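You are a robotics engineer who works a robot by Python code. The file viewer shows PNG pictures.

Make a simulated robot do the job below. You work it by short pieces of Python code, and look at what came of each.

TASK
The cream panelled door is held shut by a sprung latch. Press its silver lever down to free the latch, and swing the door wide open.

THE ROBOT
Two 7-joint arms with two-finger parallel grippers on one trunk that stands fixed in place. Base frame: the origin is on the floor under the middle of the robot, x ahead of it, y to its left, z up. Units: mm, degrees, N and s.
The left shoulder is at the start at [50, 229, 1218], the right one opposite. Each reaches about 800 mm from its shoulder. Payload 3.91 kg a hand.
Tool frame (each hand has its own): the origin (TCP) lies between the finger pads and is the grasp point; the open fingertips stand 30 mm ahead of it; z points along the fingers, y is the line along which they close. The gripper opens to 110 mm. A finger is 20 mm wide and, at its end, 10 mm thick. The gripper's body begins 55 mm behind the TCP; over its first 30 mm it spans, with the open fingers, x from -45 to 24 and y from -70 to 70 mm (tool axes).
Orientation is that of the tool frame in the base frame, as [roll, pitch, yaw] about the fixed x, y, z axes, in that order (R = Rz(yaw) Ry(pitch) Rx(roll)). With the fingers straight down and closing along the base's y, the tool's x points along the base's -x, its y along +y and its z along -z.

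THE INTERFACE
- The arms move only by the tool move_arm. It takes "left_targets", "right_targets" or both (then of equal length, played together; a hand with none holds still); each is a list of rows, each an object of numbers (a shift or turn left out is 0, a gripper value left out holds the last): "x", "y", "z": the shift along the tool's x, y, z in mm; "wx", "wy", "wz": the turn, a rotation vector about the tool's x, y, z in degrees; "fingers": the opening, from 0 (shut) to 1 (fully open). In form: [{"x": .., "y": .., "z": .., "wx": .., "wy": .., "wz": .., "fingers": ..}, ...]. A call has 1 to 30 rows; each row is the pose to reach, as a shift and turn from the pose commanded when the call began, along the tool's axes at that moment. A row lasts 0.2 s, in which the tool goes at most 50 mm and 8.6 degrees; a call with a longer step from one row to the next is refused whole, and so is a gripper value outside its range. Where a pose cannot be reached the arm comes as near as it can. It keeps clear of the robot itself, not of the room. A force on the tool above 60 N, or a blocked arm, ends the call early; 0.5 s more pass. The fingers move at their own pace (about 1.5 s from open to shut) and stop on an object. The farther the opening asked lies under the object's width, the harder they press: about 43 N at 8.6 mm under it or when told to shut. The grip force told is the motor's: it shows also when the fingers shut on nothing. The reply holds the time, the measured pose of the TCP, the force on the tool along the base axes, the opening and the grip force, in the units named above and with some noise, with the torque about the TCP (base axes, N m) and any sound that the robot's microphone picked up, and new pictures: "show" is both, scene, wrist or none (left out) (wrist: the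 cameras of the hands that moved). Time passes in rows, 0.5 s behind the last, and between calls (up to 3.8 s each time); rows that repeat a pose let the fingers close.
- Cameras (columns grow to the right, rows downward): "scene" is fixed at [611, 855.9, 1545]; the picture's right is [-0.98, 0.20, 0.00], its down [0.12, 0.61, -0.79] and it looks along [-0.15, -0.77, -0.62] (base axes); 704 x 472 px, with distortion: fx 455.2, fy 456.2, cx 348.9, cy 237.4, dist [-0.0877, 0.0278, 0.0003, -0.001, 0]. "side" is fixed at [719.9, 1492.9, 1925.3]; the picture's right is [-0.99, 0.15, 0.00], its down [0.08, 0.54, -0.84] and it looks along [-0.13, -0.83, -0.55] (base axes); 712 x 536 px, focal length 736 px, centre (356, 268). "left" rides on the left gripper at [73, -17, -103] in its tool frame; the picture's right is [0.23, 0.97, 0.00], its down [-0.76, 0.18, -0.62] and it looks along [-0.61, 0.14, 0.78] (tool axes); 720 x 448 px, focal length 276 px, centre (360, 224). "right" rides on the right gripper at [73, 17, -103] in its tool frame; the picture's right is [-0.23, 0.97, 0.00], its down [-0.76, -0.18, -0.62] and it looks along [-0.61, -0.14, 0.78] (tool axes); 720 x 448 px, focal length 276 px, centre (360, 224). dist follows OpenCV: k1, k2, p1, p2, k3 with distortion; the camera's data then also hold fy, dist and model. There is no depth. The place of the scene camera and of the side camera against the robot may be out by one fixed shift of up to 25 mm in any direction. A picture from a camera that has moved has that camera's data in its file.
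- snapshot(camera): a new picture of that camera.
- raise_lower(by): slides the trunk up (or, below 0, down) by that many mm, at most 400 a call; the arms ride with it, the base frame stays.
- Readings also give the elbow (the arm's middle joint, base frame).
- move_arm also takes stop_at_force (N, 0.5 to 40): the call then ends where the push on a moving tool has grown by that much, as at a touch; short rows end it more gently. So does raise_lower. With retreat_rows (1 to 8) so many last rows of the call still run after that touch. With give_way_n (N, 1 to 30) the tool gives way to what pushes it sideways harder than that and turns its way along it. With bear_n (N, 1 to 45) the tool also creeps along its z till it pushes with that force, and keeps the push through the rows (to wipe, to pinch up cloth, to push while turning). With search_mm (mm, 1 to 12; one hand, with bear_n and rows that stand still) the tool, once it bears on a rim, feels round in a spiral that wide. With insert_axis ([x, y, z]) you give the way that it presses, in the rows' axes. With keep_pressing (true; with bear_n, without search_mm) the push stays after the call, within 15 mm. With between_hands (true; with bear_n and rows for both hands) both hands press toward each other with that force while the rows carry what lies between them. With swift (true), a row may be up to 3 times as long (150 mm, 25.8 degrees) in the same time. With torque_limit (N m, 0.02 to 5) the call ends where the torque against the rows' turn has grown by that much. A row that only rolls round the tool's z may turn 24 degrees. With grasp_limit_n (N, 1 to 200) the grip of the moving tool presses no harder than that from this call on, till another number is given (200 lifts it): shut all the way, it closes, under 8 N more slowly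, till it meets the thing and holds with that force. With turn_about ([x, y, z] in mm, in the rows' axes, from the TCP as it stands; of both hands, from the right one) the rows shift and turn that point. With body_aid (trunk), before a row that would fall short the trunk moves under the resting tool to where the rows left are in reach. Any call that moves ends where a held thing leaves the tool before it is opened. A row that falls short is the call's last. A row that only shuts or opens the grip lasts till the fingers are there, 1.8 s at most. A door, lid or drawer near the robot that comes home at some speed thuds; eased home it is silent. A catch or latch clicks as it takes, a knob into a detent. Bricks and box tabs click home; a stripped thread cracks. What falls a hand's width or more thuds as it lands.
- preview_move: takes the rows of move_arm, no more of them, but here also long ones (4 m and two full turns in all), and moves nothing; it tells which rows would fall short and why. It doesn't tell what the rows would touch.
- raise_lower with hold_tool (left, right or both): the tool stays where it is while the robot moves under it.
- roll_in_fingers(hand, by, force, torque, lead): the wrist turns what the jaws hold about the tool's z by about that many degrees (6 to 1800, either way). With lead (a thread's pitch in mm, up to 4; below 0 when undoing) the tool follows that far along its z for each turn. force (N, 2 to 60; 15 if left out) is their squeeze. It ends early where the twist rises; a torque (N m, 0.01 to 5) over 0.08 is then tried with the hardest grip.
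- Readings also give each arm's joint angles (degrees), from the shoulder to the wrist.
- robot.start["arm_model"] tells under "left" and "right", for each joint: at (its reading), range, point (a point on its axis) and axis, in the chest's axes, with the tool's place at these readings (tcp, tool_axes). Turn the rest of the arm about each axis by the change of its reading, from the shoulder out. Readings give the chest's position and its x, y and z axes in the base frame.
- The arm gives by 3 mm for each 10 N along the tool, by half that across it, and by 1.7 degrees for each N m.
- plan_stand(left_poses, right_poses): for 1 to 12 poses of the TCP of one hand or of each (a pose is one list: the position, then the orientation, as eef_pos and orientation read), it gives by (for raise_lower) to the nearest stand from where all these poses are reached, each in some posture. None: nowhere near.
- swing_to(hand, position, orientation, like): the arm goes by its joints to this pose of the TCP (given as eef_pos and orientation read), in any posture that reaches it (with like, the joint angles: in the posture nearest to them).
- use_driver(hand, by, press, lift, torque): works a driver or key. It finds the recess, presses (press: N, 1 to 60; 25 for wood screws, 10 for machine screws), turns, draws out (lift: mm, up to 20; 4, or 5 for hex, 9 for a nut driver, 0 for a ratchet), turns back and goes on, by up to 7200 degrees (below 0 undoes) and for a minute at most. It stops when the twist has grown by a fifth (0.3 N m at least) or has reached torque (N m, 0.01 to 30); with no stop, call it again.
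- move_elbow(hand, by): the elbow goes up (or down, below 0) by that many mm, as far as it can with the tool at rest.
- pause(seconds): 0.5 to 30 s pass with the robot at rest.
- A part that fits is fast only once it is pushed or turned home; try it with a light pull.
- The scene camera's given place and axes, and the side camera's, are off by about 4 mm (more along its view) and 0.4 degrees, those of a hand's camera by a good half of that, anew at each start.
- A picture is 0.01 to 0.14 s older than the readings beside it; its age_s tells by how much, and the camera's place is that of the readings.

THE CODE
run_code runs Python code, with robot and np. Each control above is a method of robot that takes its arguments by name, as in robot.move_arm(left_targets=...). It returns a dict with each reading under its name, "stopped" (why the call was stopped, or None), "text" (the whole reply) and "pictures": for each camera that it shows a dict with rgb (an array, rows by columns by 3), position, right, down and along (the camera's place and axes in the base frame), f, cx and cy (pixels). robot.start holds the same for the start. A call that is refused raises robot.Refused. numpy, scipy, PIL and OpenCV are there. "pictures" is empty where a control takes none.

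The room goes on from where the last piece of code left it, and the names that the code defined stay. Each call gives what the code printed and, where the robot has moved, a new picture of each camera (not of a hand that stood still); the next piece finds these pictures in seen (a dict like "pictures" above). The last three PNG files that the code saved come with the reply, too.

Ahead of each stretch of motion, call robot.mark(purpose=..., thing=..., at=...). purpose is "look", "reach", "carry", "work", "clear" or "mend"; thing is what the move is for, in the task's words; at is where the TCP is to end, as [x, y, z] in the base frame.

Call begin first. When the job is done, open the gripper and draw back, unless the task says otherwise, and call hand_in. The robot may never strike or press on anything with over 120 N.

Request:
begin()

```text
The code runs in /workdir/runs/start0.
time: 0.0
left_eef_pos: [385.4, 286.4, 1189.9]
left_orientation: [-180.0, 0.0, -180.0]
left_force: [0.3, 0.5, -0.4]
left_ft_torque: [0.02, 0.02, 0.01]
left_width: 109.9
left_grip_force: 0.0
left_joint angles: [-21.2, 129.7, 34.2, 111.4, -53.3, 83.1, -141.7]
left_elbow: [137.5, 458.7, 1404.3]
right_eef_pos: [350.0, -49.2, 1156.6]
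right_orientation: [180.0, -0.1, 179.8]
right_force: [-0.3, -0.1, 0.4]
right_ft_torque: [0.05, -0.01, 0.04]
right_width: 109.9
right_grip_force: 0.1
right_joint angles: [108.3, 25.9, -84.4, 112.5, -69.5, 95.9, -91.5]
right_elbow: [320.3, -347.1, 1310.2]
trunk travel left (down, up): [-438.0, 65.0]
chest position: [-0.1, 0.7, 1218.9]
chest axes: [[1.0, -0.0002, 0.0], [0.0002, 1.0, 0.0], [0.0, 0.0, 1.0]]
at 0 s; pictures: scene, right, left, side
```

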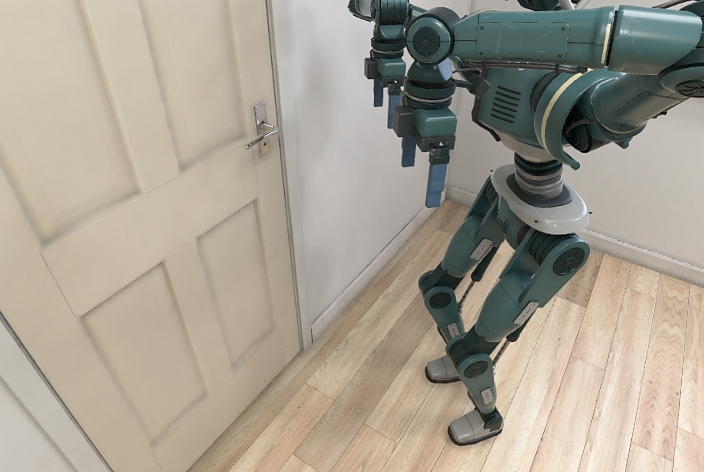

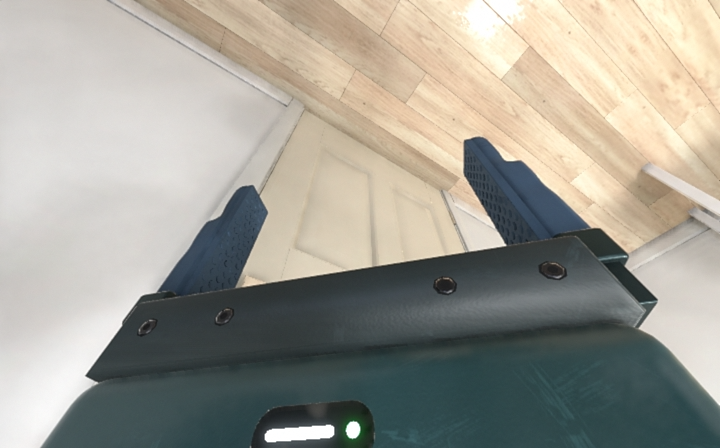

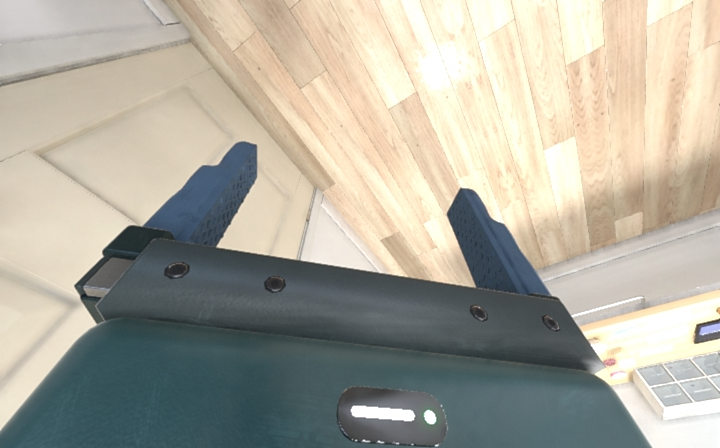

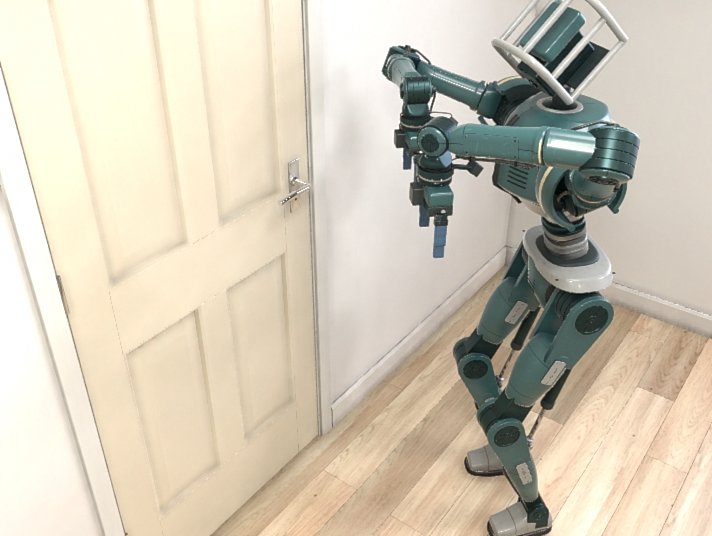

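```python
from PIL import Image
import cv2, json
S=robot.start
print([k for k in S.keys()])
for c,p in S['pictures'].items():
    print(c,{k:(v if k!='rgb' else v.shape) for k,v in p.items()})
print(S['arm_model'])
def crop(p,box,s,name):
    im=Image.fromarray(np.asarray(p['rgb']).astype(np.uint8)).crop(box)
    im=im.resize((int(im.width*s),int(im.height*s)),Image.BICUBIC); im.save(name)
crop(S['pictures']['scene'],(220,85,300,175),10,'a.png')
crop(S['pictures']['side'],(255,140,335,230),10,'b.png')
crop(S['pictures']['side'],(0,0,356,536),2,'c.png')
```

```text
['stopped', 'text', 'time', 'left_eef_pos', 'left_orientation', 'left_force', 'left_ft_torque', 'left_width', 'left_grip_force', 'left_joint angles', 'left_elbow', 'right_eef_pos', 'right_orientation', 'right_force', 'right_ft_torque', 'right_width', 'right_grip_force', 'right_joint angles', 'right_elbow', 'trunk travel left (down, up)', 'chest position', 'chest axes', 'pictures', 'arm_model']
scene {'position': array([ 611. ,  855.9, 1545. ]), 'right': array([-0.9806,  0.1959,  0.    ]), 'down': array([ 0.121 ,  0.6054, -0.7867]), 'along': array([-0.1541, -0.7714, -0.6174]), 'f': 455.2, 'cx': 348.9, 'cy': 237.4, 'fy': 456.2, 'dist': array([-0.0877,  0.0278,  0.0003, -0.001 ,  0.    ]), 'model': 'radial', 'age_s': 0.062, 'rgb': (472, 704, 3)}
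right {'position': array([ 276.3,  -32.6, 1260.4]), 'right': array([0.2275, 0.9738, 0.0016]), 'down': array([ 0.7621, -0.179 ,  0.6223]), 'along': array([ 0.6063, -0.1403, -0.7828]), 'f': 275.6, 'cx': 360.0, 'cy': 224.0, 'age_s': 0.032, 'rgb': (448, 720, 3)}
left {'position': array([ 313.9,  268.8, 1291.8]), 'right': array([-2.275e-01,  9.738e-01, -6.000e-04]), 'down': array([0.7609, 0.1782, 0.6239]), 'along': array([ 0.6077,  0.1415, -0.7815]), 'f': 275.6, 'cx': 360.0, 'cy': 224.0, 'age_s': 0.029, 'rgb': (448, 720, 3)}
side {'position': array([ 719.9, 1492.9, 1925.3]), 'right': array([-0.9888,  0.1494,  0.    ]), 'down': array([ 0.0815,  0.5397, -0.8379]), 'along': array([-0.1252, -0.8285, -0.5458]), 'f': 736.3, 'cx': 356.0, 'cy': 268.0, 'age_s': 0.063, 'rgb': (536, 712, 3)}
{'left': {'at': [-21.19, 129.72, 34.19, 111.37, -53.35, 83.07, -141.73], 'range': [[-66.0, 170.0], [-23.0, 147.0], [-147.0, 147.0], [2.0, 144.0], [-164.0, 164.0], [-115.0, 115.0], [-172.0, 172.0]], 'point': [[50.0, 164.6, 0.0], [50.0, 229.0, 0.0], [71.5, 300.5, 55.4], [140.2, 460.3, 186.8], [226.1, 413.0, 187.1], [385.1, 287.6, 162.6], [385.1, 287.6, 107.6]], 'axis': [[0.0, -1.0, 0.0], [0.9324, 0.0, -0.3615], [-0.231, -0.7692, -0.5958], [0.2939, 0.5286, -0.7964], [-0.7796, 0.6146, 0.1203], [0.6192, 0.7853, 0.0002], [-0.0003, 0.0001, 1.0]], 'slides': [False, False, False, False, False, False, False], 'tcp': [385.2, 287.6, -27.4], 'tool_axes': [[-1.0, -0.0003, -0.0003], [-0.0003, 1.0, -0.0001], [0.0003, -0.0001, -1.0]]}, 'right': {'at': [108.26, 25.88, -84.41, 112.48, -69.53, 95.92, -91.46], 'range': [[-66.0, 170.0], [-23.0, 147.0], [-147.0, 147.0], [2.0, 144.0], [-164.0, 164.0], [-115.0, 115.0], [-172.0, 172.0]], 'point': [[50.0, -164.6, 0.0], [50.0, -229.0, 0.0], [129.5, -269.6, 26.2], [322.5, -346.4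, 91.9], [343.7, -252.2, 108.8], [349.1, -49.4, 129.9], [349.1, -49.3, 74.9]], 'axis': [[0.0, -1.0, 0.0], [0.3133, 0.0, -0.9497], [0.8544, -0.4365, 0.2818], [-0.3522, -0.0877, 0.9318], [0.0263, 0.9943, 0.1035], [-0.9997, 0.0264, 0.0], [0.0, 0.0004, -1.0]], 'slides': [False, False, False, False, False, False, False], 'tcp': [349.1, -49.3, -60.1], 'tool_axes': [[-1.0, 0.0009, 0.0], [0.0009, 1.0, 0.0004], [0.0, 0.0004, -1.0]]}}
at 0 s; pictures: a.png, b.png, c.png
```

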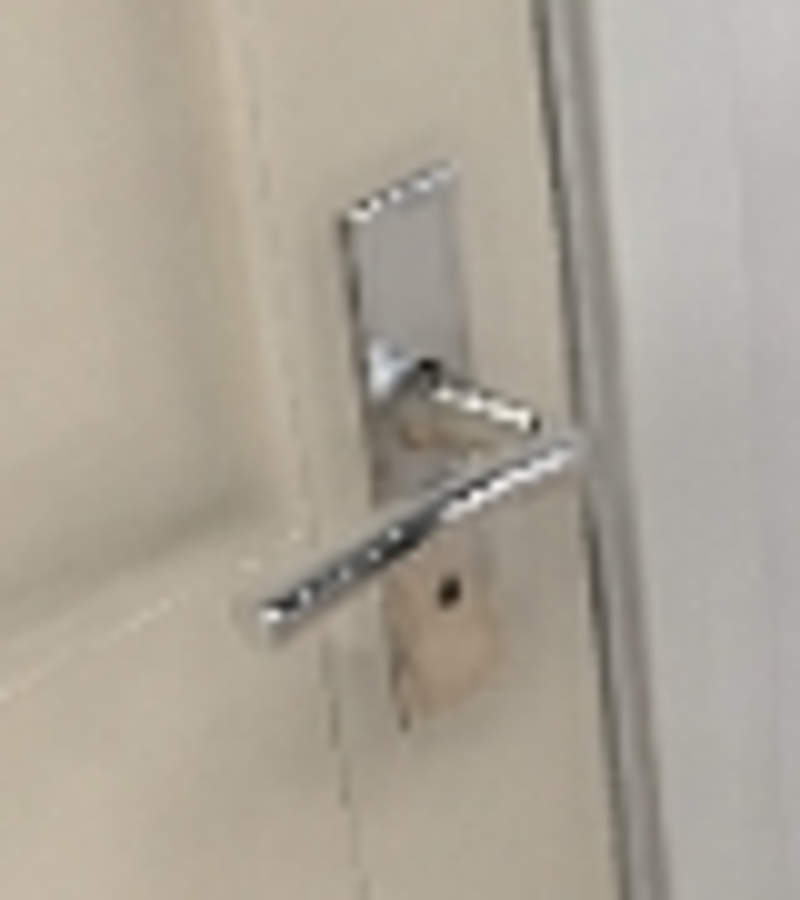

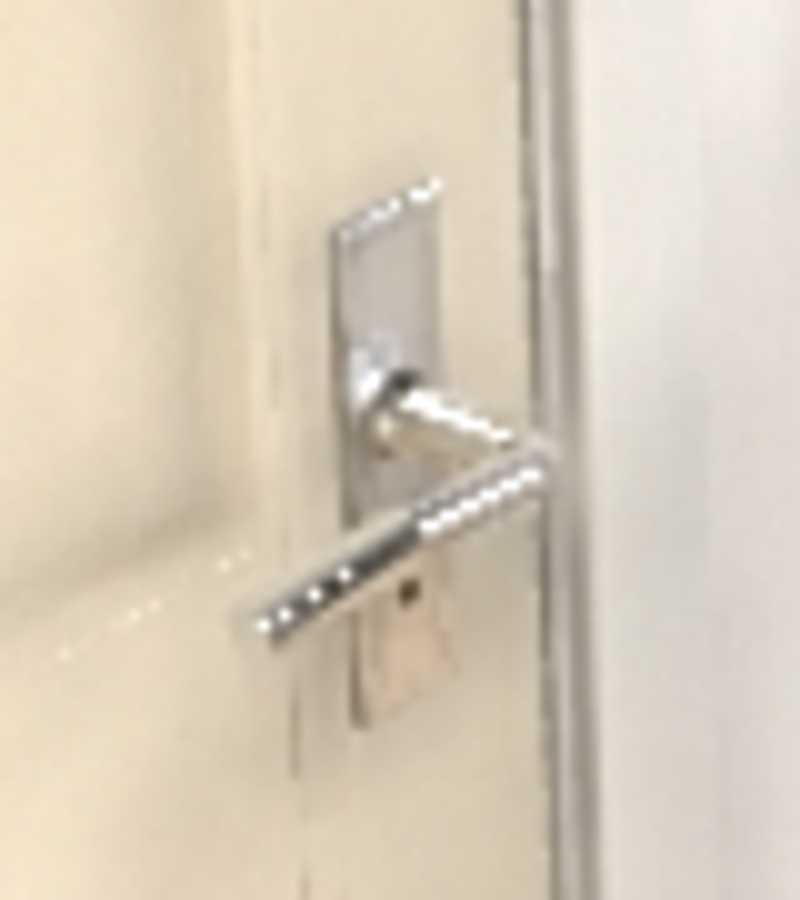

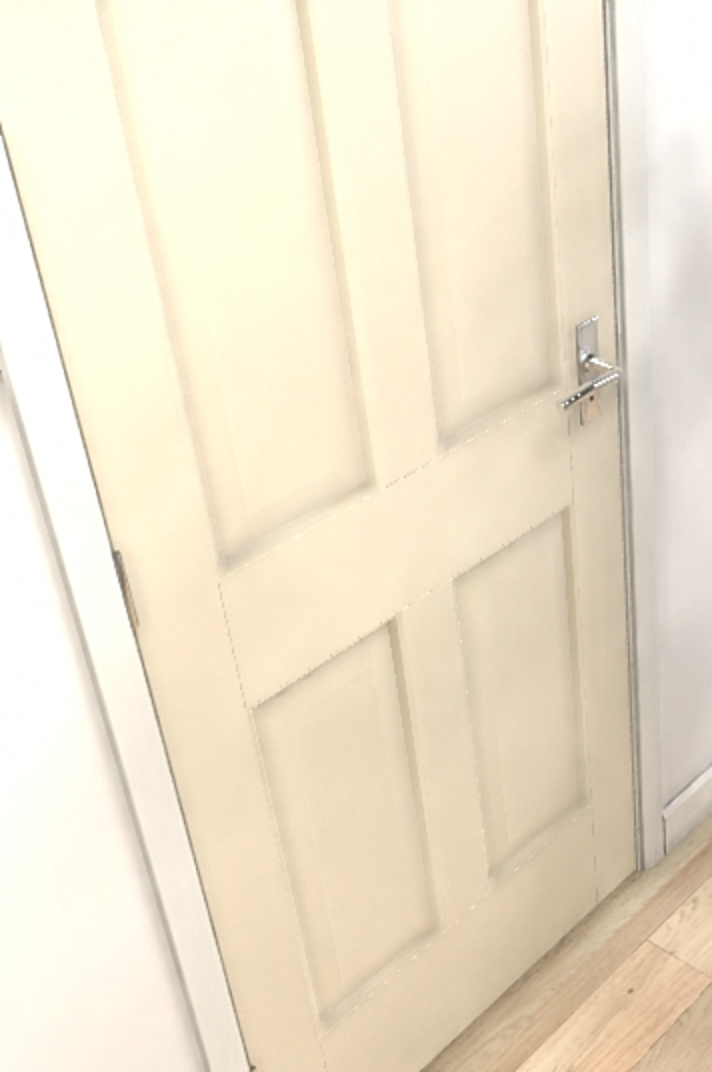

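```python
def ray(p,u,v):
    f=p['f']; fy=p.get('fy',f)
    if 'dist' in p and p.get('dist') is not None:
        K=np.array([[f,0,p['cx']],[0,fy,p['cy']],[0,0,1.]])
        x,y=cv2.undistortPoints(np.array([[[u,v]]],float),K,np.array(p['dist'],float))[0,0]
    else:
        x,y=(u-p['cx'])/f,(v-p['cy'])/fy
    d=np.array(p['right'])*x+np.array(p['down'])*y+np.array(p['along'])
    return np.array(p['position'],float),d/np.linalg.norm(d)
def proj(p,X):
    X=np.array(X,float)-p['position']
    x,y,z=X@p['right'],X@p['down'],X@p['along']
    x/=z;y/=z
    if p.get('dist') is not None:
        k1,k2,p1,p2,k3=p['dist'];r2=x*x+y*y;s=1+k1*r2+k2*r2*r2+k3*r2**3
        x,y=x*s+2*p1*x*y+p2*(r2+2*x*x),y*s+p1*(r2+2*y*y)+2*p2*x*y
    return np.array([p['cx']+p['f']*x,p['cy']+p.get('fy',p['f'])*y])
def tri(*rs):
    A=np.zeros((3,3));b=np.zeros(3)
    for o,d in rs:
        M=np.eye(3)-np.outer(d,d);A+=M;b+=M@o
    X=np.linalg.solve(A,b)
    return X,[float(np.linalg.norm(np.cross(X-o,d))) for o,d in rs]
def onz(r,z):
    o,d=r;return o+d*(z-o[2])/d[2]
np.set_printoptions(precision=1,suppress=True)
P=S['pictures'];sc=P['scene'];sd=P['side']
def A_(x,y): return (220+x/10-.5,85+y/10-.5)
def B_(x,y): return (255+x/10-.5,140+y/10-.5)
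for n,a,b in [('tip',(265,618),(262,628)),('elbow',(565,450),(535,465)),('key',(449,592),(408,591)),('TL',(345,215),(336,232)),('TR',(455,165),(440,182)),('BL',(405,728),(360,728)),('root',(415,400),(392,405))]:
    print(n,tri(ray(sc,*A_(*a)),ray(sd,*B_(*b))))
print('foot latch side',onz(ray(sc,301,350),0),onz(ray(sd,319,435),0),onz(ray(P['right'],304,110),0),onz(ray(P['left'],191,41),0))
print('foot hinge side',onz(ray(P['right'],443,191),0),onz(ray(P['left'],316,189),0))
print('foot mid',onz(ray(sc,187,471),0),onz(ray(sd,211,535),0))
crop(P['left'],(150,0,400,260),4,'a.png')
crop(P['right'],(230,70,500,290),4,'b.png')
crop(sc,(0,0,352,472),2.5,'c.png')
```

```text
tip (array([ 660.9, -201.3, 1029. ]), [1.5010739023628628, 1.5010739023631738])
elbow (array([ 579.7, -316.6, 1013.3]), [0.7240135749132836, 0.724013574913316])
key (array([ 615.3, -337.4,  965.3]), [1.8299712843868972, 1.8299712843868812])
TL (array([ 630.6, -322.9, 1083.1]), [1.2696670796588927, 1.2696670796591505])
TR (array([ 600.3, -349.7, 1083.7]), [1.0574131749469216, 1.0574131749469864])
BL (array([ 632.1, -302.9,  942. ]), [1.6387824116573493, 1.638782411657345])
root (array([ 617.9, -327.6, 1027.8]), [1.841649349853716, 1.8416493498535236])
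foot latch side [ 572.3 -364.2   -0. ] [ 570.7 -374.2   -0. ] [ 572.9 -352.5    0. ] [ 575.4 -351.5    0. ]
foot hinge side [1134.7  223.9    0. ] [1135.5  213.9    0. ]
foot mid [1013.5   72.7    0. ] [944.4  -7.7   0. ]
at 0 s; pictures: a.png, b.png, c.png
```

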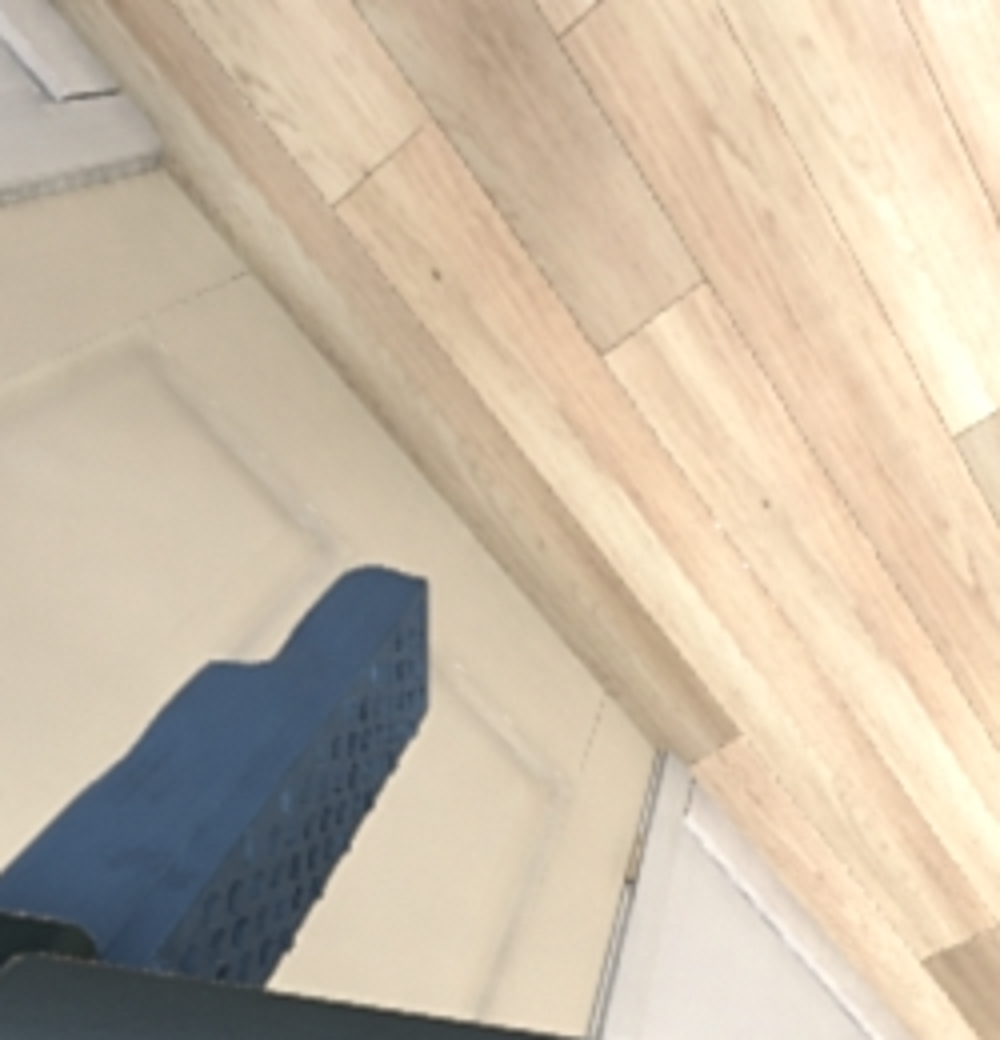

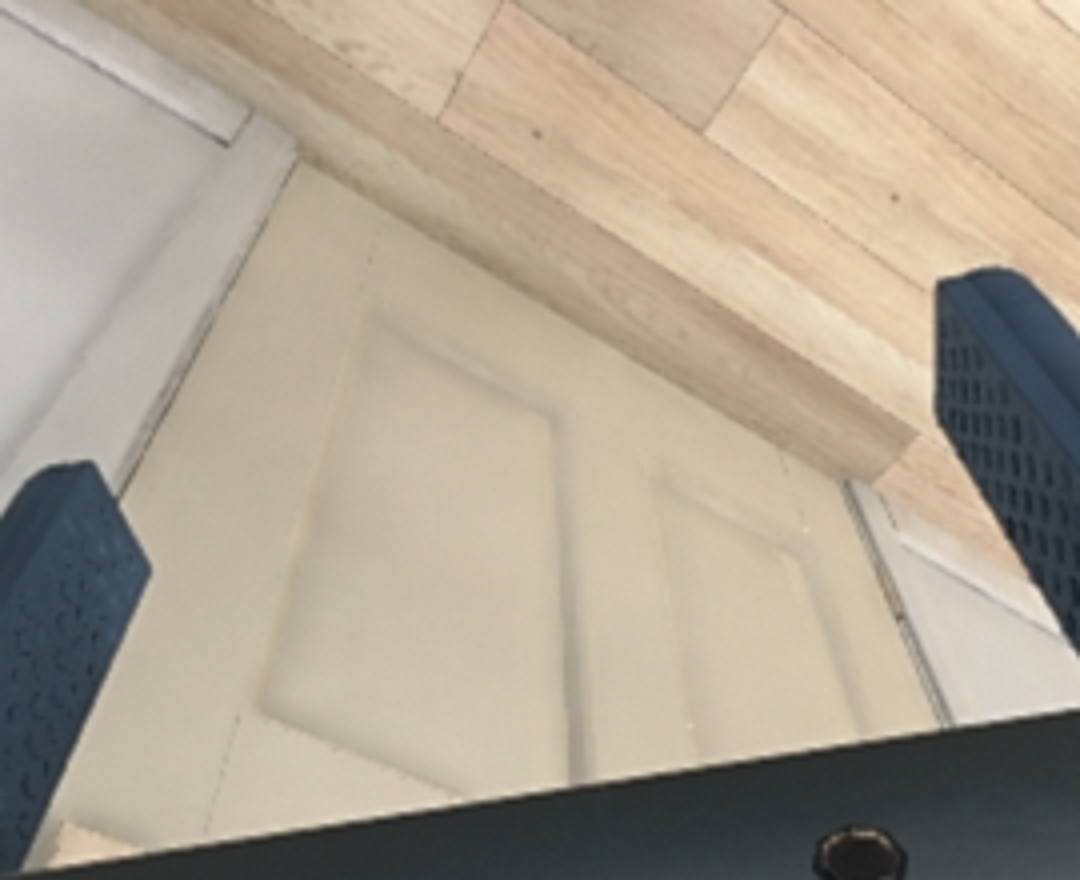

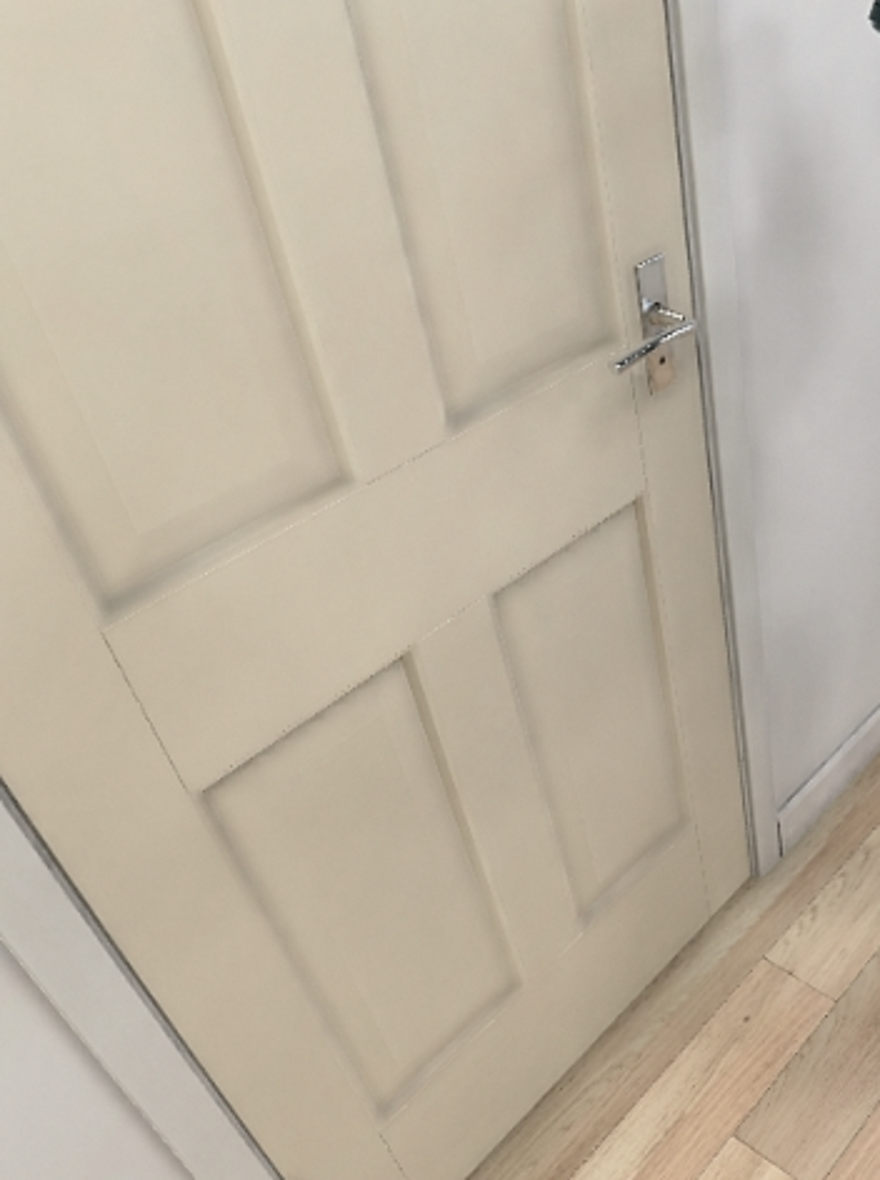

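```python
crop(P['left'],(480,150,720,448),4,'a.png')
crop(sc,(340,0,640,472),3,'b.png')
crop(sd,(360,0,660,536),3,'c.png')
print('leg',onz(ray(P['right'],645,169),0))
print('far skirting',onz(ray(P['left'],545,268),0),onz(ray(P['left'],715,217),0))
```

```text
leg [1236.2 1223.8    0. ]
far skirting [1405.3 1828.2    0. ] [ 791.9 2520.7    0. ]
at 0 s; pictures: a.png, b.png, c.png
```

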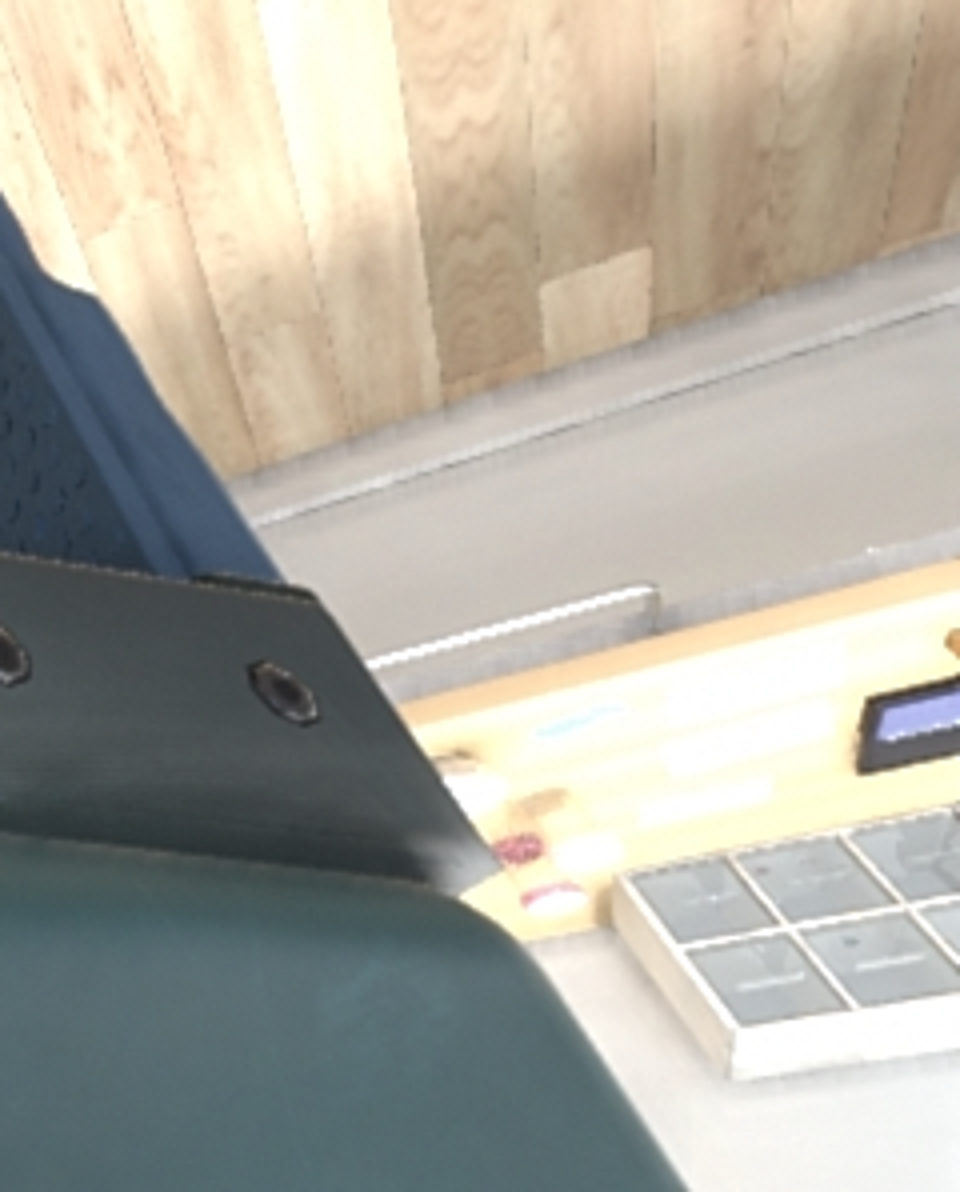

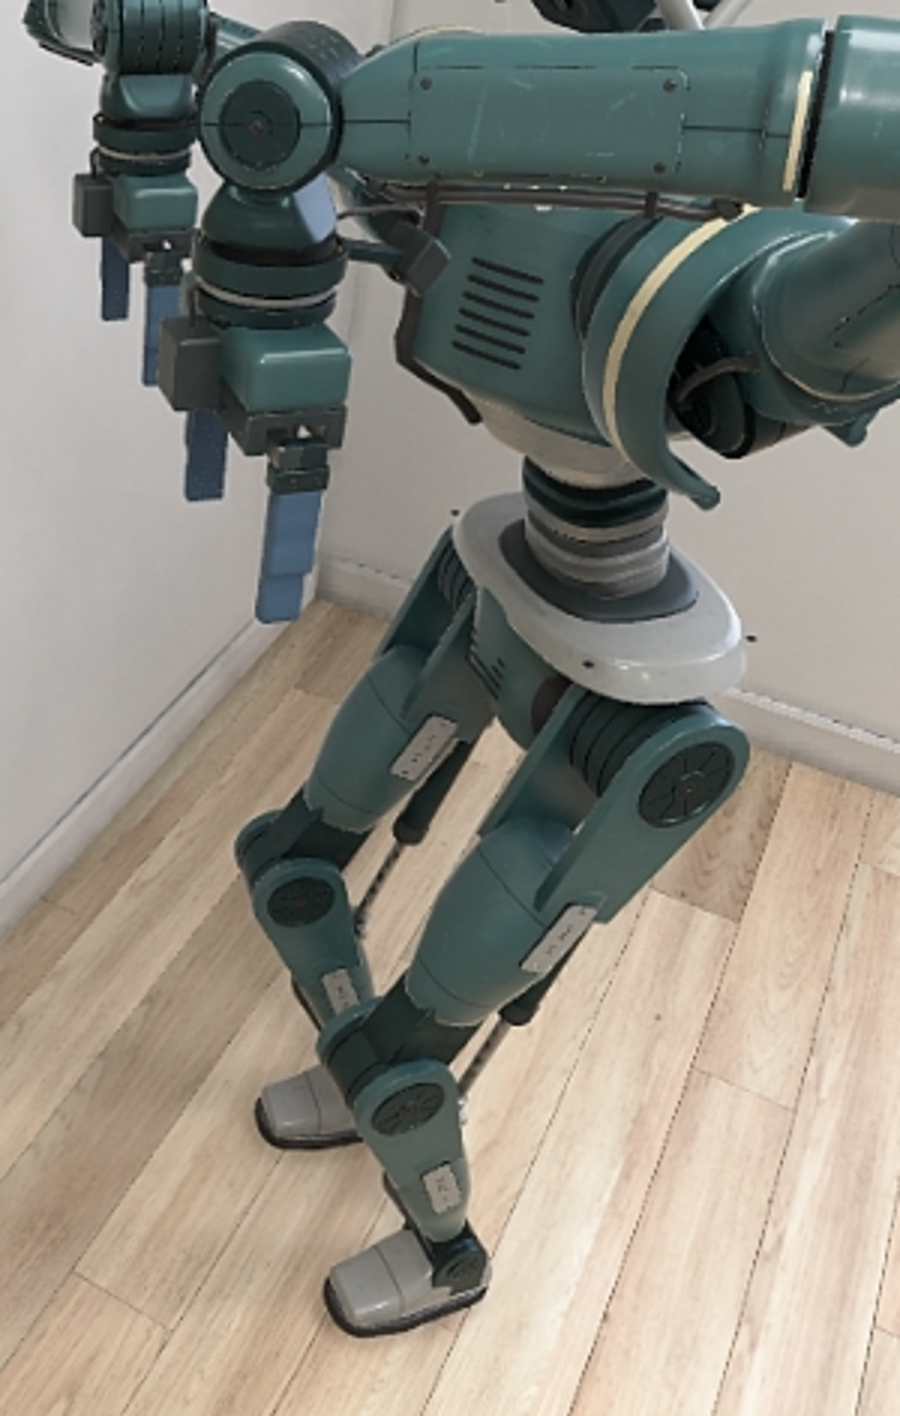

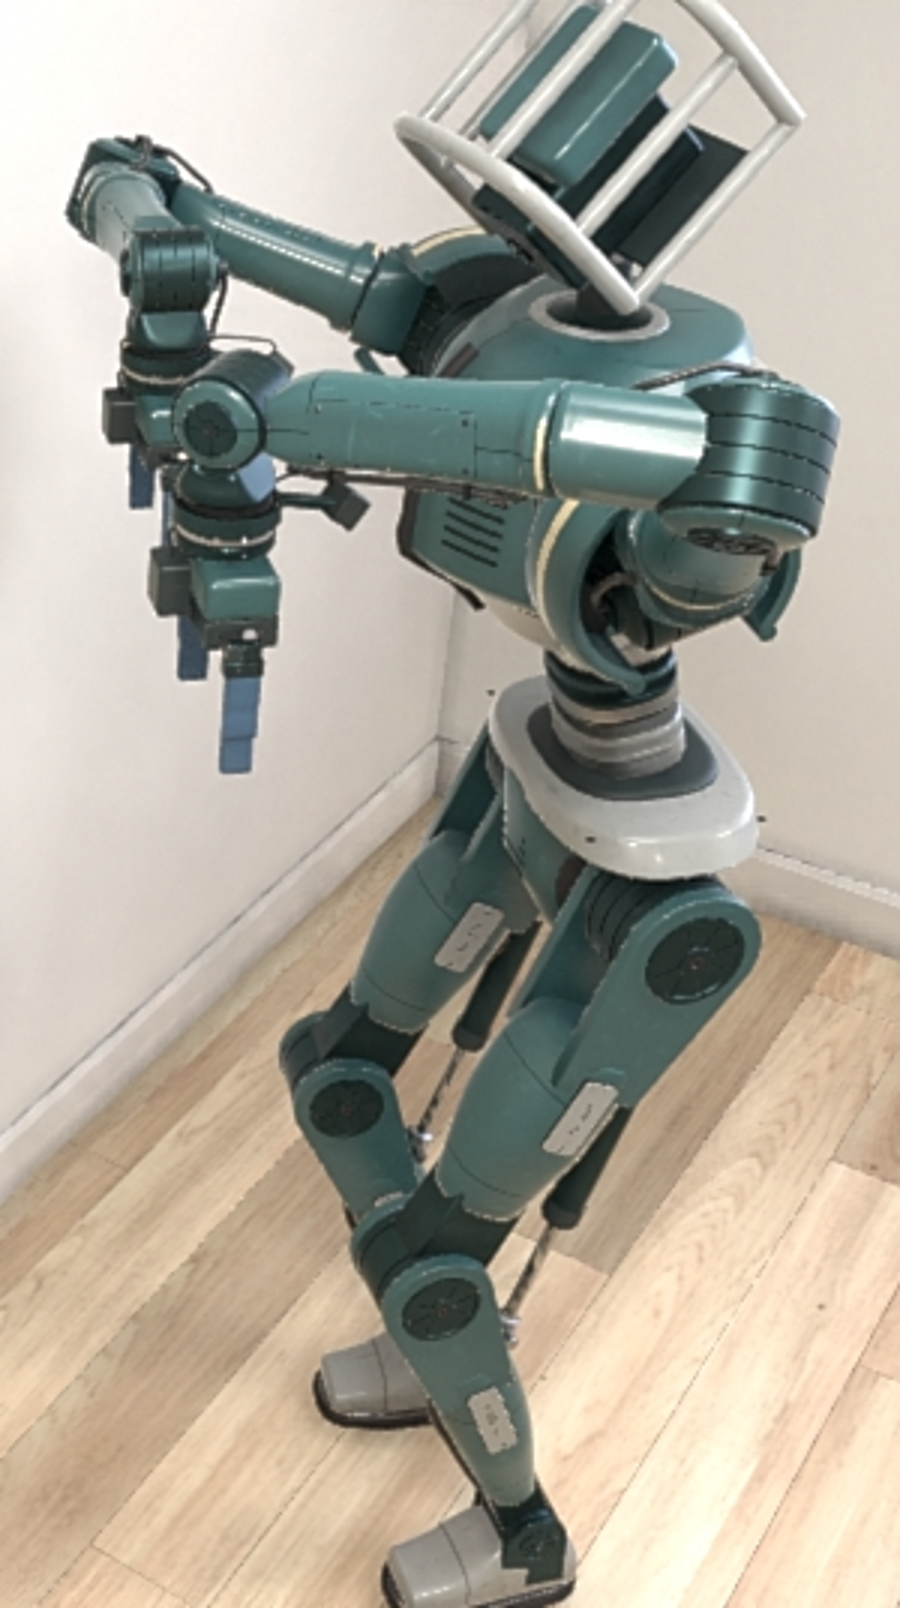

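```python
from scipy.optimize import least_squares
from scipy.spatial.transform import Rotation as Rot, Slerp
La=lambda x,y:(150+x/4-.5,y/4-.5); Ra=lambda x,y:(230+x/4-.5,70+y/4-.5)
Sc=lambda x,y:(x/2.5-.5,y/2.5-.5); Sd=lambda x,y:(x/2-.5,y/2-.5)
Sc3=lambda x,y:(340+x/3-.5,y/3-.5); Sd3=lambda x,y:(360+x/3-.5,y/3-.5)
floor=[{'left':La(335,207),'right':Ra(441,122),'scene':Sc(765,958),'side':Sd(648,941)},
{'left':La(436,274),'right':Ra(537,133),'scene':Sc(745,1018),'side':Sd(631,991)},
{'left':La(425,125),'right':Ra(502,2),'scene':Sc(834,1001)},
{'left':La(766,503),'right':Ra(894,198)},{'left':La(603,355),'right':Ra(705,133)},{'left':La(742,733),'right':Ra(918,431)},
{'scene':Sc3(77,1272),'side':Sd3(93,1547)}]
known=[((385.4,351,1160),{'scene':Sc3(277,622),'side':Sd3(235,772)}),((385.4,231.4,1160),{'scene':Sc3(204,499),'side':Sd3(191,679)}),((350,-104,1126.6),{'scene':Sc3(114,320),'side':Sd3(141,508)})]
door=[{'left':La(163,168),'right':Ra(298,160),'scene':Sc(752,875),'side':Sd(638,868)},
{'left':La(663,752),'right':Ra(843,482)},
{'scene':Sc(201,793),'side':Sd(252,710)},{'scene':Sc(104,634),'side':Sd(218,580)},{'scene':Sc(641,494),'side':Sd(572,503),'right':Ra(250,712)},{'scene':Sc(410,653),'side':Sd(398,616)}]
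names=['scene','side','left','right']
def adj(p,dt,dr):
    q=dict(p);R=Rot.from_rotvec(np.radians(dr)).as_matrix()
    q['position']=p['position']+dt
    for k in('right','down','along'):q[k]=R@p[k]
    return q
def cams(x):
    return {n:adj(P[n],x[3+6*i:6+6*i]+(x[:3] if i<2 else 0),x[6+6*i:9+6*i]) for i,n in enumerate(names)}
def dpt(x,s,z):
    a=np.radians(x[27]);u=np.array([np.cos(a),np.sin(a),0]);n=np.array([-u[1],u[0],0])
    return np.array([572,-352,0])+x[28]*n+s*u+np.array([0,0,z])
def res(x):
    C=cams(x);r=list(x[:3]/12)
    for i in range(4):
        r+=list(x[3+6*i:6+6*i]/(3 if i<2 else 1.6))+list(x[6+6*i:9+6*i]/(.28 if i<2 else .17))
    k=29
    for f in floor:
        X=[x[k],x[k+1],0];k+=2
        for c,uv in f.items(): r+=list((proj(C[c],X)-uv)/.6)
    for f in door:
        X=dpt(x,x[k],x[k+1]);k+=2
        for c,uv in f.items(): r+=list((proj(C[c],X)-uv)/1.0)
    k0=29+2*len(floor); r+=[(x[k0+1]-8)/4,(x[k0+3]-x[k0+1])/.5,(x[k0+5]-x[k0+9])/2,(x[k0+5]-x[k0+11])/2]
    for X,f in known:
        for c,uv in f.items(): r+=list((proj(C[c],X)-uv)/1.)
    return np.array(r)
x0=[0]*27+[45,0]
for f in floor:
    c,uv=list(f.items())[0];x0+=list(onz(ray(P[c],*uv),0)[:2])
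x0+=[0,8,800,8,680,750,680,950,120,750,450,750]
so=least_squares(res,np.array(x0,float));xb=so.x;C=cams(xb)
print(so.cost,xb[:29],xb[29+14:])
for n,a,b in [('tip',(265,618),(262,628)),('elbow',(565,450),(535,465)),('key',(449,592),(408,591)),('TL',(345,215),(336,232)),('TR',(455,165),(440,182)),('BL',(405,728),(360,728)),('root',(415,400),(392,405))]:
    print(n,tri(ray(C['scene'],*A_(*a)),ray(C['side'],*B_(*b))))
a=np.radians(xb[27]);U=np.array([np.cos(a),np.sin(a),0]);N=np.array([-U[1],U[0],0]);O=dpt(xb,0,0)
def onpl(r,off):
    o,d=r;X=o+d*((O+off*N-o)@N)/(d@N);return X,(X-O)@U
print('root',onpl(ray(C['scene'],*A_(415,400)),8),onpl(ray(C['side'],*B_(392,405)),8))
print('hinge',onpl(ray(C['side'],*Sd(118,553)),6),onpl(ray(C['left'],*La(630,880)),6),onpl(ray(C['right'],*Ra(900,617)),6))
print('knee L',tri(ray(C['scene'],*Sc3(408,1110)),ray(C['side'],*Sd3(441,1309))))
print('knee R',tri(ray(C['scene'],*Sc3(300,902)),ray(C['side'],*Sd3(346,1108))))
print('hip',tri(ray(C['scene'],*Sc3(687,786)),ray(C['side'],*Sd3(696,962))))
print('chest low',tri(ray(C['scene'],*Sc3(400,360)),ray(C['side'],*Sd3(402,545))))
def ony(r,y):
    o,d=r;return o+d*(y-o[1])/d[1]
print('head front',ony(ray(C['side'],*Sd3(396,125)),0),'knee front',ony(ray(C['side'],*Sd3(381,1300)),160))
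```

```text
13.0133742891173 [ -5.2  -0.3 -19.6   1.   -0.6  -0.1  -0.1  -0.   -0.   -1.3   0.6  -1.1
   0.1  -0.    0.1  -0.4   0.3   0.2   0.1   0.   -0.1   0.6   0.1  -0.6
  -0.1  -0.1   0.1  45.3   0.3] [  1.3   6.8 786.1   6.8 668.3 816.2 675.2 999.2 112.9 816.5 444.5 815.5]
tip (array([ 656.6, -178.8, 1020.2]), [0.6701917893108562, 0.6701917893106304])
elbow (array([ 578.2, -266.5, 1017. ]), [1.0675115666972077, 1.0675115666972546])
key (array([ 612.1, -302.9,  962.4]), [0.3915667071690582, 0.3915667071688436])
TL (array([ 627. , -286. , 1078.5]), [0.45992475320974907, 0.4599247532097027])
TR (array([ 597.8, -306.7, 1081.4]), [0.49543272643009234, 0.49543272642998704])
BL (array([ 628.3, -279.5,  934.2]), [0.7535991360780535, 0.7535991360781956])
root (array([ 614.8, -289.2, 1025.4]), [0.09328048915331102, 0.09328048915338634])
root (array([ 614.8, -296.9, 1022.1]), np.float64(69.2762110087112)) (array([ 614.4, -297.2, 1021.3]), np.float64(68.73877835187764))
hinge (array([1116.2,  207.7, 1094.6]), np.float64(780.6290468191569)) (array([1116.1,  207.6,  296. ]), np.float64(780.4424997017838)) (array([1111.5,  203. ,  307.9]), np.float64(773.9723546806019))
knee L (array([118.6, 188.9, 478.4]), [0.3433037729440498, 0.3433037729440771])
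knee R (array([124.4, -84.4, 475.8]), [0.016500711195723827, 0.01650071119575157])
hip (array([-55.7, 179.6, 832.7]), [0.21393994557283005, 0.21393994557302434])
chest low (array([ 160.2,   -5.6, 1125. ]), [2.6075504795843973, 2.6075504795842295])
head front [ 202.5    0.  1459. ] knee front [162.7 160.  467.1]
at 0 s; pictures: none, as the robot has not moved
```

```python
Z=np.array([0,0,1.])
H=O+783*U+6*N
SP=O+69*U+1021.5*Z   # spindle on door face
OFF=57.
def Rz(a): return Rot.from_euler('z',a,degrees=True).as_matrix()
def Rax(ax,a): return Rot.from_rotvec(np.array(ax)/np.linalg.norm(ax)*np.radians(a)).as_matrix()
def hand(yaw,pitch=0,roll=0):
    R0=np.array([[0,0,1],[-1,0,0],[0,-1,0]],float)  # z=+x, y=down, x=-y
    return Rz(yaw)@Rax([0,1,0],pitch)@R0@Rz(roll)
def grasp(th=0,phi=0,back=0,rel=30,r=85,pit=0):
    R=Rax(U,-pit)@hand(np.degrees(np.arctan2(-N[1],-N[0]))+rel)
    p=SP+OFF*N+r*U-back*R[:,2]
    Q=Rax(N,phi); p=SP+Q@(p-SP);R=Q@R
    D=Rz(-th); return H+D@(p-H),D@R
def doorpt(th,s,off,z): return H+Rz(-th)@(O+s*U+off*N-H)+z*Z
def pose_of(r,h): return np.array(r[h+'_eef_pos'],float),Rot.from_euler('xyz',r[h+'_orientation'],degrees=True).as_matrix()
def rows(base,poses,f=None):
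    p0,R0=base;out=[]
    for i,(p,R) in enumerate(poses):
        d=R0.T@(p-p0);w=np.degrees(Rot.from_matrix(R0.T@R).as_rotvec())
        row=dict(zip(['x','y','z','wx','wy','wz'],map(float,[*d,*w])))
        if f is not None: row['fingers']=float(f[i] if hasattr(f,'__len__') else f)
        out.append(row)
    return out
print(grasp(),grasp(phi=40)[0],grasp(pit=15)[1][:,2]*100)
L0=pose_of(S,'left');R0_=pose_of(S,'right')
Rpark=(np.array([260,-300,1120.]),R0_[1])
path=[grasp(back=100),grasp(),grasp(phi=20),grasp(phi=45),grasp(5,45),grasp(10),grasp(20),grasp(30),grasp(40),grasp(50),grasp(55),grasp(55,back=60),
 (np.array([380,430,980.]),hand(-45)),(np.array([275,370,930.]),hand(-20)),(np.array([275,260,890.]),hand(0)),(np.array([360,250,880.]),hand(20)),(doorpt(70,40,-60,880),hand(25)),(doorpt(90,40,-70,880),hand(30))]
r=robot.preview_move(left_targets=rows(L0,path),right_targets=rows(R0_,[Rpark]*len(path)))
print(r)
```

```text
(array([ 639.5, -202.2, 1021.5]), array([[-0.3,  0. ,  1. ],
       [-1. ,  0. , -0.3],
       [ 0. , -1. ,  0. ]])) [ 625.5 -216.3  966.9] [ 94.6 -23.2  22.4]
{'stopped': None, 'text': 'left hand would fall short: row 1, 2, 3, 4, 5, 6, 7, 8, 9, 10, 11, 12, 13, 14, 15, 16, 17, 18 (row 1: joint 1, 2 at its end (1 is at the shoulder); short by 221.0 mm and 48.0 degrees; another posture of the arm reaches the last pose; with body_aid the robot looks for a place from which the rows are in reach)', 'left hand would fall short': 'row 1, 2, 3, 4, 5, 6, 7, 8, 9, 10, 11, 12, 13, 14, 15, 16, 17, 18 (row 1: joint 1, 2 at its end (1 is at the shoulder); short by 221.0 mm and 48.0 degrees; another posture of the arm reaches the last pose; with body_aid the robot looks for a place from which the rows are in reach)', 'pictures': {}}
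at 0 s; pictures: scene, side
```

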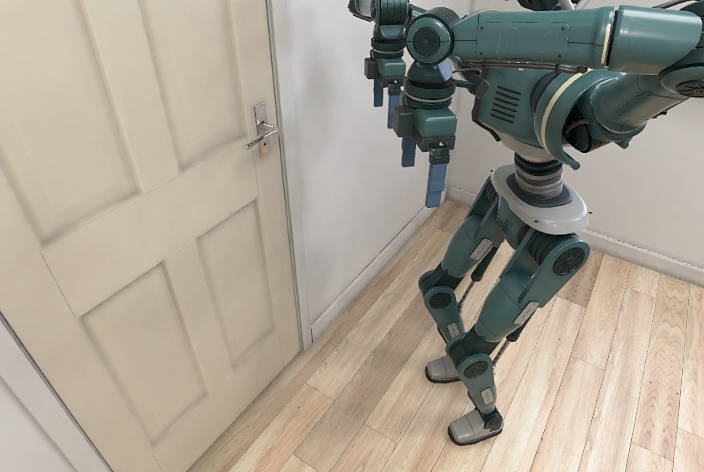

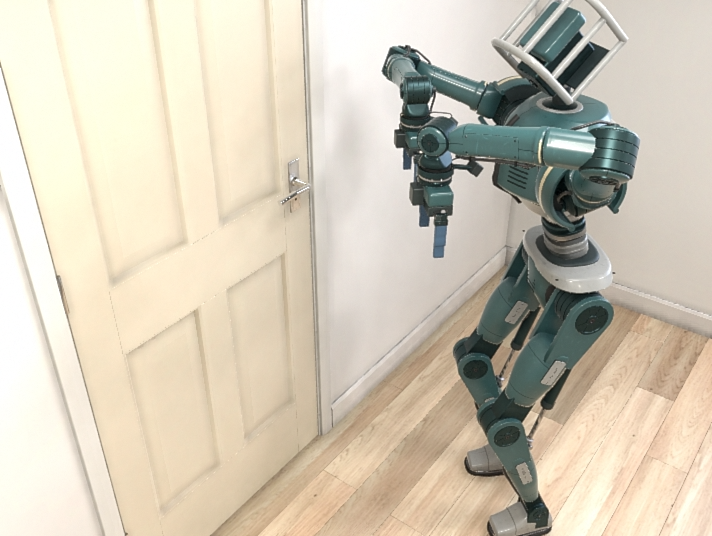

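```python
AM=S['arm_model']
def fk(h,q,cz=1218.):
    m=AM[h];R=np.eye(3);t=np.zeros(3);pts=[]
    for i in range(7):
        p=np.array(m['point'][i]);pts.append(R@p+t+cz*Z)
        Q=Rax(m['axis'][i],q[i]-m['at'][i]);t=t+R@(p-Q@p);R=R@Q
    return R@np.array(m['tcp'])+t+cz*Z,R@np.array(m['tool_axes']).T,np.array(pts)
def ik(h,pose,q0,cz=1218.,w=0.02,qref=None):
    lo,hi=np.array(AM[h]['range']).T
    qr=np.array(q0 if qref is None else qref,float)
    def f(q):
        p,R,_=fk(h,q,cz)
        return np.r_[p-pose[0],3*np.degrees(Rot.from_matrix(R@pose[1].T).as_rotvec()),w*(q-qr)]
    s=least_squares(f,np.clip(q0,lo+1.01,hi-1.01),bounds=(lo+1,hi-1),max_nfev=60)
    return s.x,np.linalg.norm(s.fun[:6])
def pl(po): return [*map(float,po[0]),*map(float,Rot.from_matrix(po[1]).as_euler('xyz',degrees=True))]
p,R,pts=fk('left',[0,0,0,0,0,0,0]);print(p,R,pts)
p,R,pts=fk('left',[0,0,0,90,0,0,0]);print(p,R)
p,R,pts=fk('right',[0,0,0,90,0,0,0]);print(p,R)
for rel in (0,15,30):
    print(rel,robot.plan_stand(left_poses=[pl(grasp(rel=rel,back=80)),pl(grasp(rel=rel)),pl(grasp(rel=rel,phi=45))])['text'])
    for cz in (1218,1118,1018):
        for phi in(0,45):
            print('  ',cz,phi,ik('left',grasp(rel=rel,phi=phi),[70,-15,-70,40,0,0,0],cz),ik('left',grasp(rel=rel,phi=phi),[70,-15,70,40,0,0,0],cz))
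```

```text
[ 50. 229. 418.] [[-1.  0. -0.]
 [ 0.  1.  0.]
 [ 0.  0. -1.]] [[  50.   164.6 1218. ]
 [  50.   229.  1218. ]
 [  50.   229.  1125. ]
 [  70.   229.   908. ]
 [  50.   229.   812. ]
 [  50.   229.   608. ]
 [  50.   229.   553. ]]
[560. 229. 888.] [[-0. -0.  1.]
 [-0.  1.  0.]
 [-1. -0. -0.]]
[ 559.9 -229.1  887.9] [[-0.  0.  1.]
 [-0.  1. -0.]
 [-1. -0. -0.]]
0 by: -200.0
   1218 0 (array([ 49.2, -15.1, -48. ,  45.8,  59.6,  -1. ,  57.1]), np.float64(0.03521527482602629)) (array([ 43.5, -22. , -28.5,  45.8,  75.4,  -9.9,  19.9]), np.float64(0.08314091472657428))
   1218 45 (array([  70.7,  -19.3, -126.3,   32.6,  -57.7,  -32.2,  -59.4]), np.float64(0.011063659157377342)) (array([ 44.5, -22. , -39. ,  34. , 163. ,  -9.6, -14.8]), np.float64(1.9936483201466741))
   1118 0 (array([ 47.8, -22. , -28.2,  58.6,  29.4, -20.8,  69.7]), np.float64(0.026378179260134475)) (array([ 47.8, -22. , -28.2,  58.6,  29.4, -20.8,  69.7]), np.float64(0.039205444603829985))
   1118 45 (array([  89.2,  -13.7, -126.6,   54.3,  -34.4,  -33.8,  -73.3]), np.float64(0.01883067191876865)) (array([ 43.2, -22. , -33.1,  54.3,  32. , -12.1, 111.9]), np.float64(0.1014256056636592))
   1018 0 (array([ 58.2, -22. , -28.6,  62.2,  22. , -31.2,  84.6]), np.float64(0.027220576391461925)) (array([ 58.2, -22. , -28.6,  62.2,  22.1, -31.2,  84.6]), np.float64(0.040272535399604126))
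   1018 45 (array([ 107.3,  -14.1, -131.4,   62.7,  -20.2,  -32. ,  -70.5]), np.float64(0.021106101948428983)) (array([ 50.8, -22. , -33.2,  62.8,  17.4, -25.1, 132.4]), np.float64(0.074840880873531))
15 by: -100.0
   1218 0 (array([ 44.3, -22. , -41.8,  46.3, 115.2,  15.6, -10.1]), np.float64(0.11353772590795556)) (array([ 44.3, -22. , -41.8,  46.4, 115.2,  15.5, -10.2]), np.float64(0.10093306159710136))
   1218 45 (array([  78.9,  -22. , -132.5,   41.5,  -12.3,  -32.8,  -90. ]), np.float64(0.026315606105163827)) (array([ 45.1, -22. , -47.5,  41.5, 141.6,  15.4,  14. ]), np.float64(0.08643281582438946))
   1118 0 (array([ 48.8, -22. , -39.3,  59.1, -27.2, -25.5, 131.8]), np.float64(0.08155342724143326)) (array([ 48.8, -22. , -39.3,  59.1, -27.1, -25.5, 131.8]), np.float64(0.10166372108249576))
   1118 45 (array([ 100.4,  -22. , -138.3,   57.3,    5.4,  -34.4,  -87.7]), np.float64(0.028944005893927375)) (array([ 47. , -22. , -41.7,  57.3, -12. , -29.4, 163.3]), np.float64(0.10245843374177845))
   1018 0 (array([ 60.1, -22. , -39.3,  62.6, -13.3, -36.5, 124.8]), np.float64(0.0489429956219673)) (array([ 60.1, -22. , -39.3,  62.6, -13.3, -36.5, 124.8]), np.float64(0.06840547000505184))
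   1018 45 (array([ 116.9,  -22. , -138.5,   62.9,   18.6,  -28.5,  -89.1]), np.float64(0.04147568057588902)) (array([ 57.1, -22. , -41.4,  62.9,  -2.6, -41.8, 160.5]), np.float64(0.07283030313363723))
30 by: None
   1218 0 (array([ 62.1, -22. , -84.9,  37.4, 141.4,  47.2,  15.1]), np.float64(0.8319869755342333)) (array([ 61.1, -22. , -82.5,  37.6, 139.4,  46.6,  14. ]), np.float64(1.0497912957106958))
   1218 45 (array([  70.8,  -22. , -103.5,   38.4,    4.7,  -38.9, -136.5]), np.float64(0.1065778690274575)) (array([ 46. , -22. , -47.2,  48.4, -15.9, -34.1, 171. ]), np.float64(22.515117949707566))
   1118 0 (array([ 58.7, -22. , -58.1,  51.8, 139.7,  46.2, -14.9]), np.float64(0.046964551368296414)) (array([ 58.6, -22. , -58. ,  51.9, -40.3, -46.2, 164.9]), np.float64(0.11765143712346236))
   1118 45 (array([  96.4,  -22. , -123.2,   52.4,   33.5,  -40.9, -127. ]), np.float64(0.04693208526672184)) (array([ 54.4, -22. , -49.2,  56.2,  -9.5, -47.6, 171. ]), np.float64(11.986265610169072))
   1018 0 (array([ 69.8, -22. , -56.1,  55.8, -25. , -52.5, 154.5]), np.float64(0.05654770466243475)) (array([ 69.8, -22. , -56. ,  55.8, -25.1, -52.5, 154.4]), np.float64(0.09725715824801648))
   1018 45 (array([ 109.2,  -20.1, -119. ,   55.7,   49.1,  -40.9, -137.4]), np.float64(0.05474112504241553)) (array([ 67.3, -22. , -50.3,  58.2,   0.8, -57.5, 171. ]), np.float64(8.627380099724178))
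at 0 s; pictures: scene, side
```

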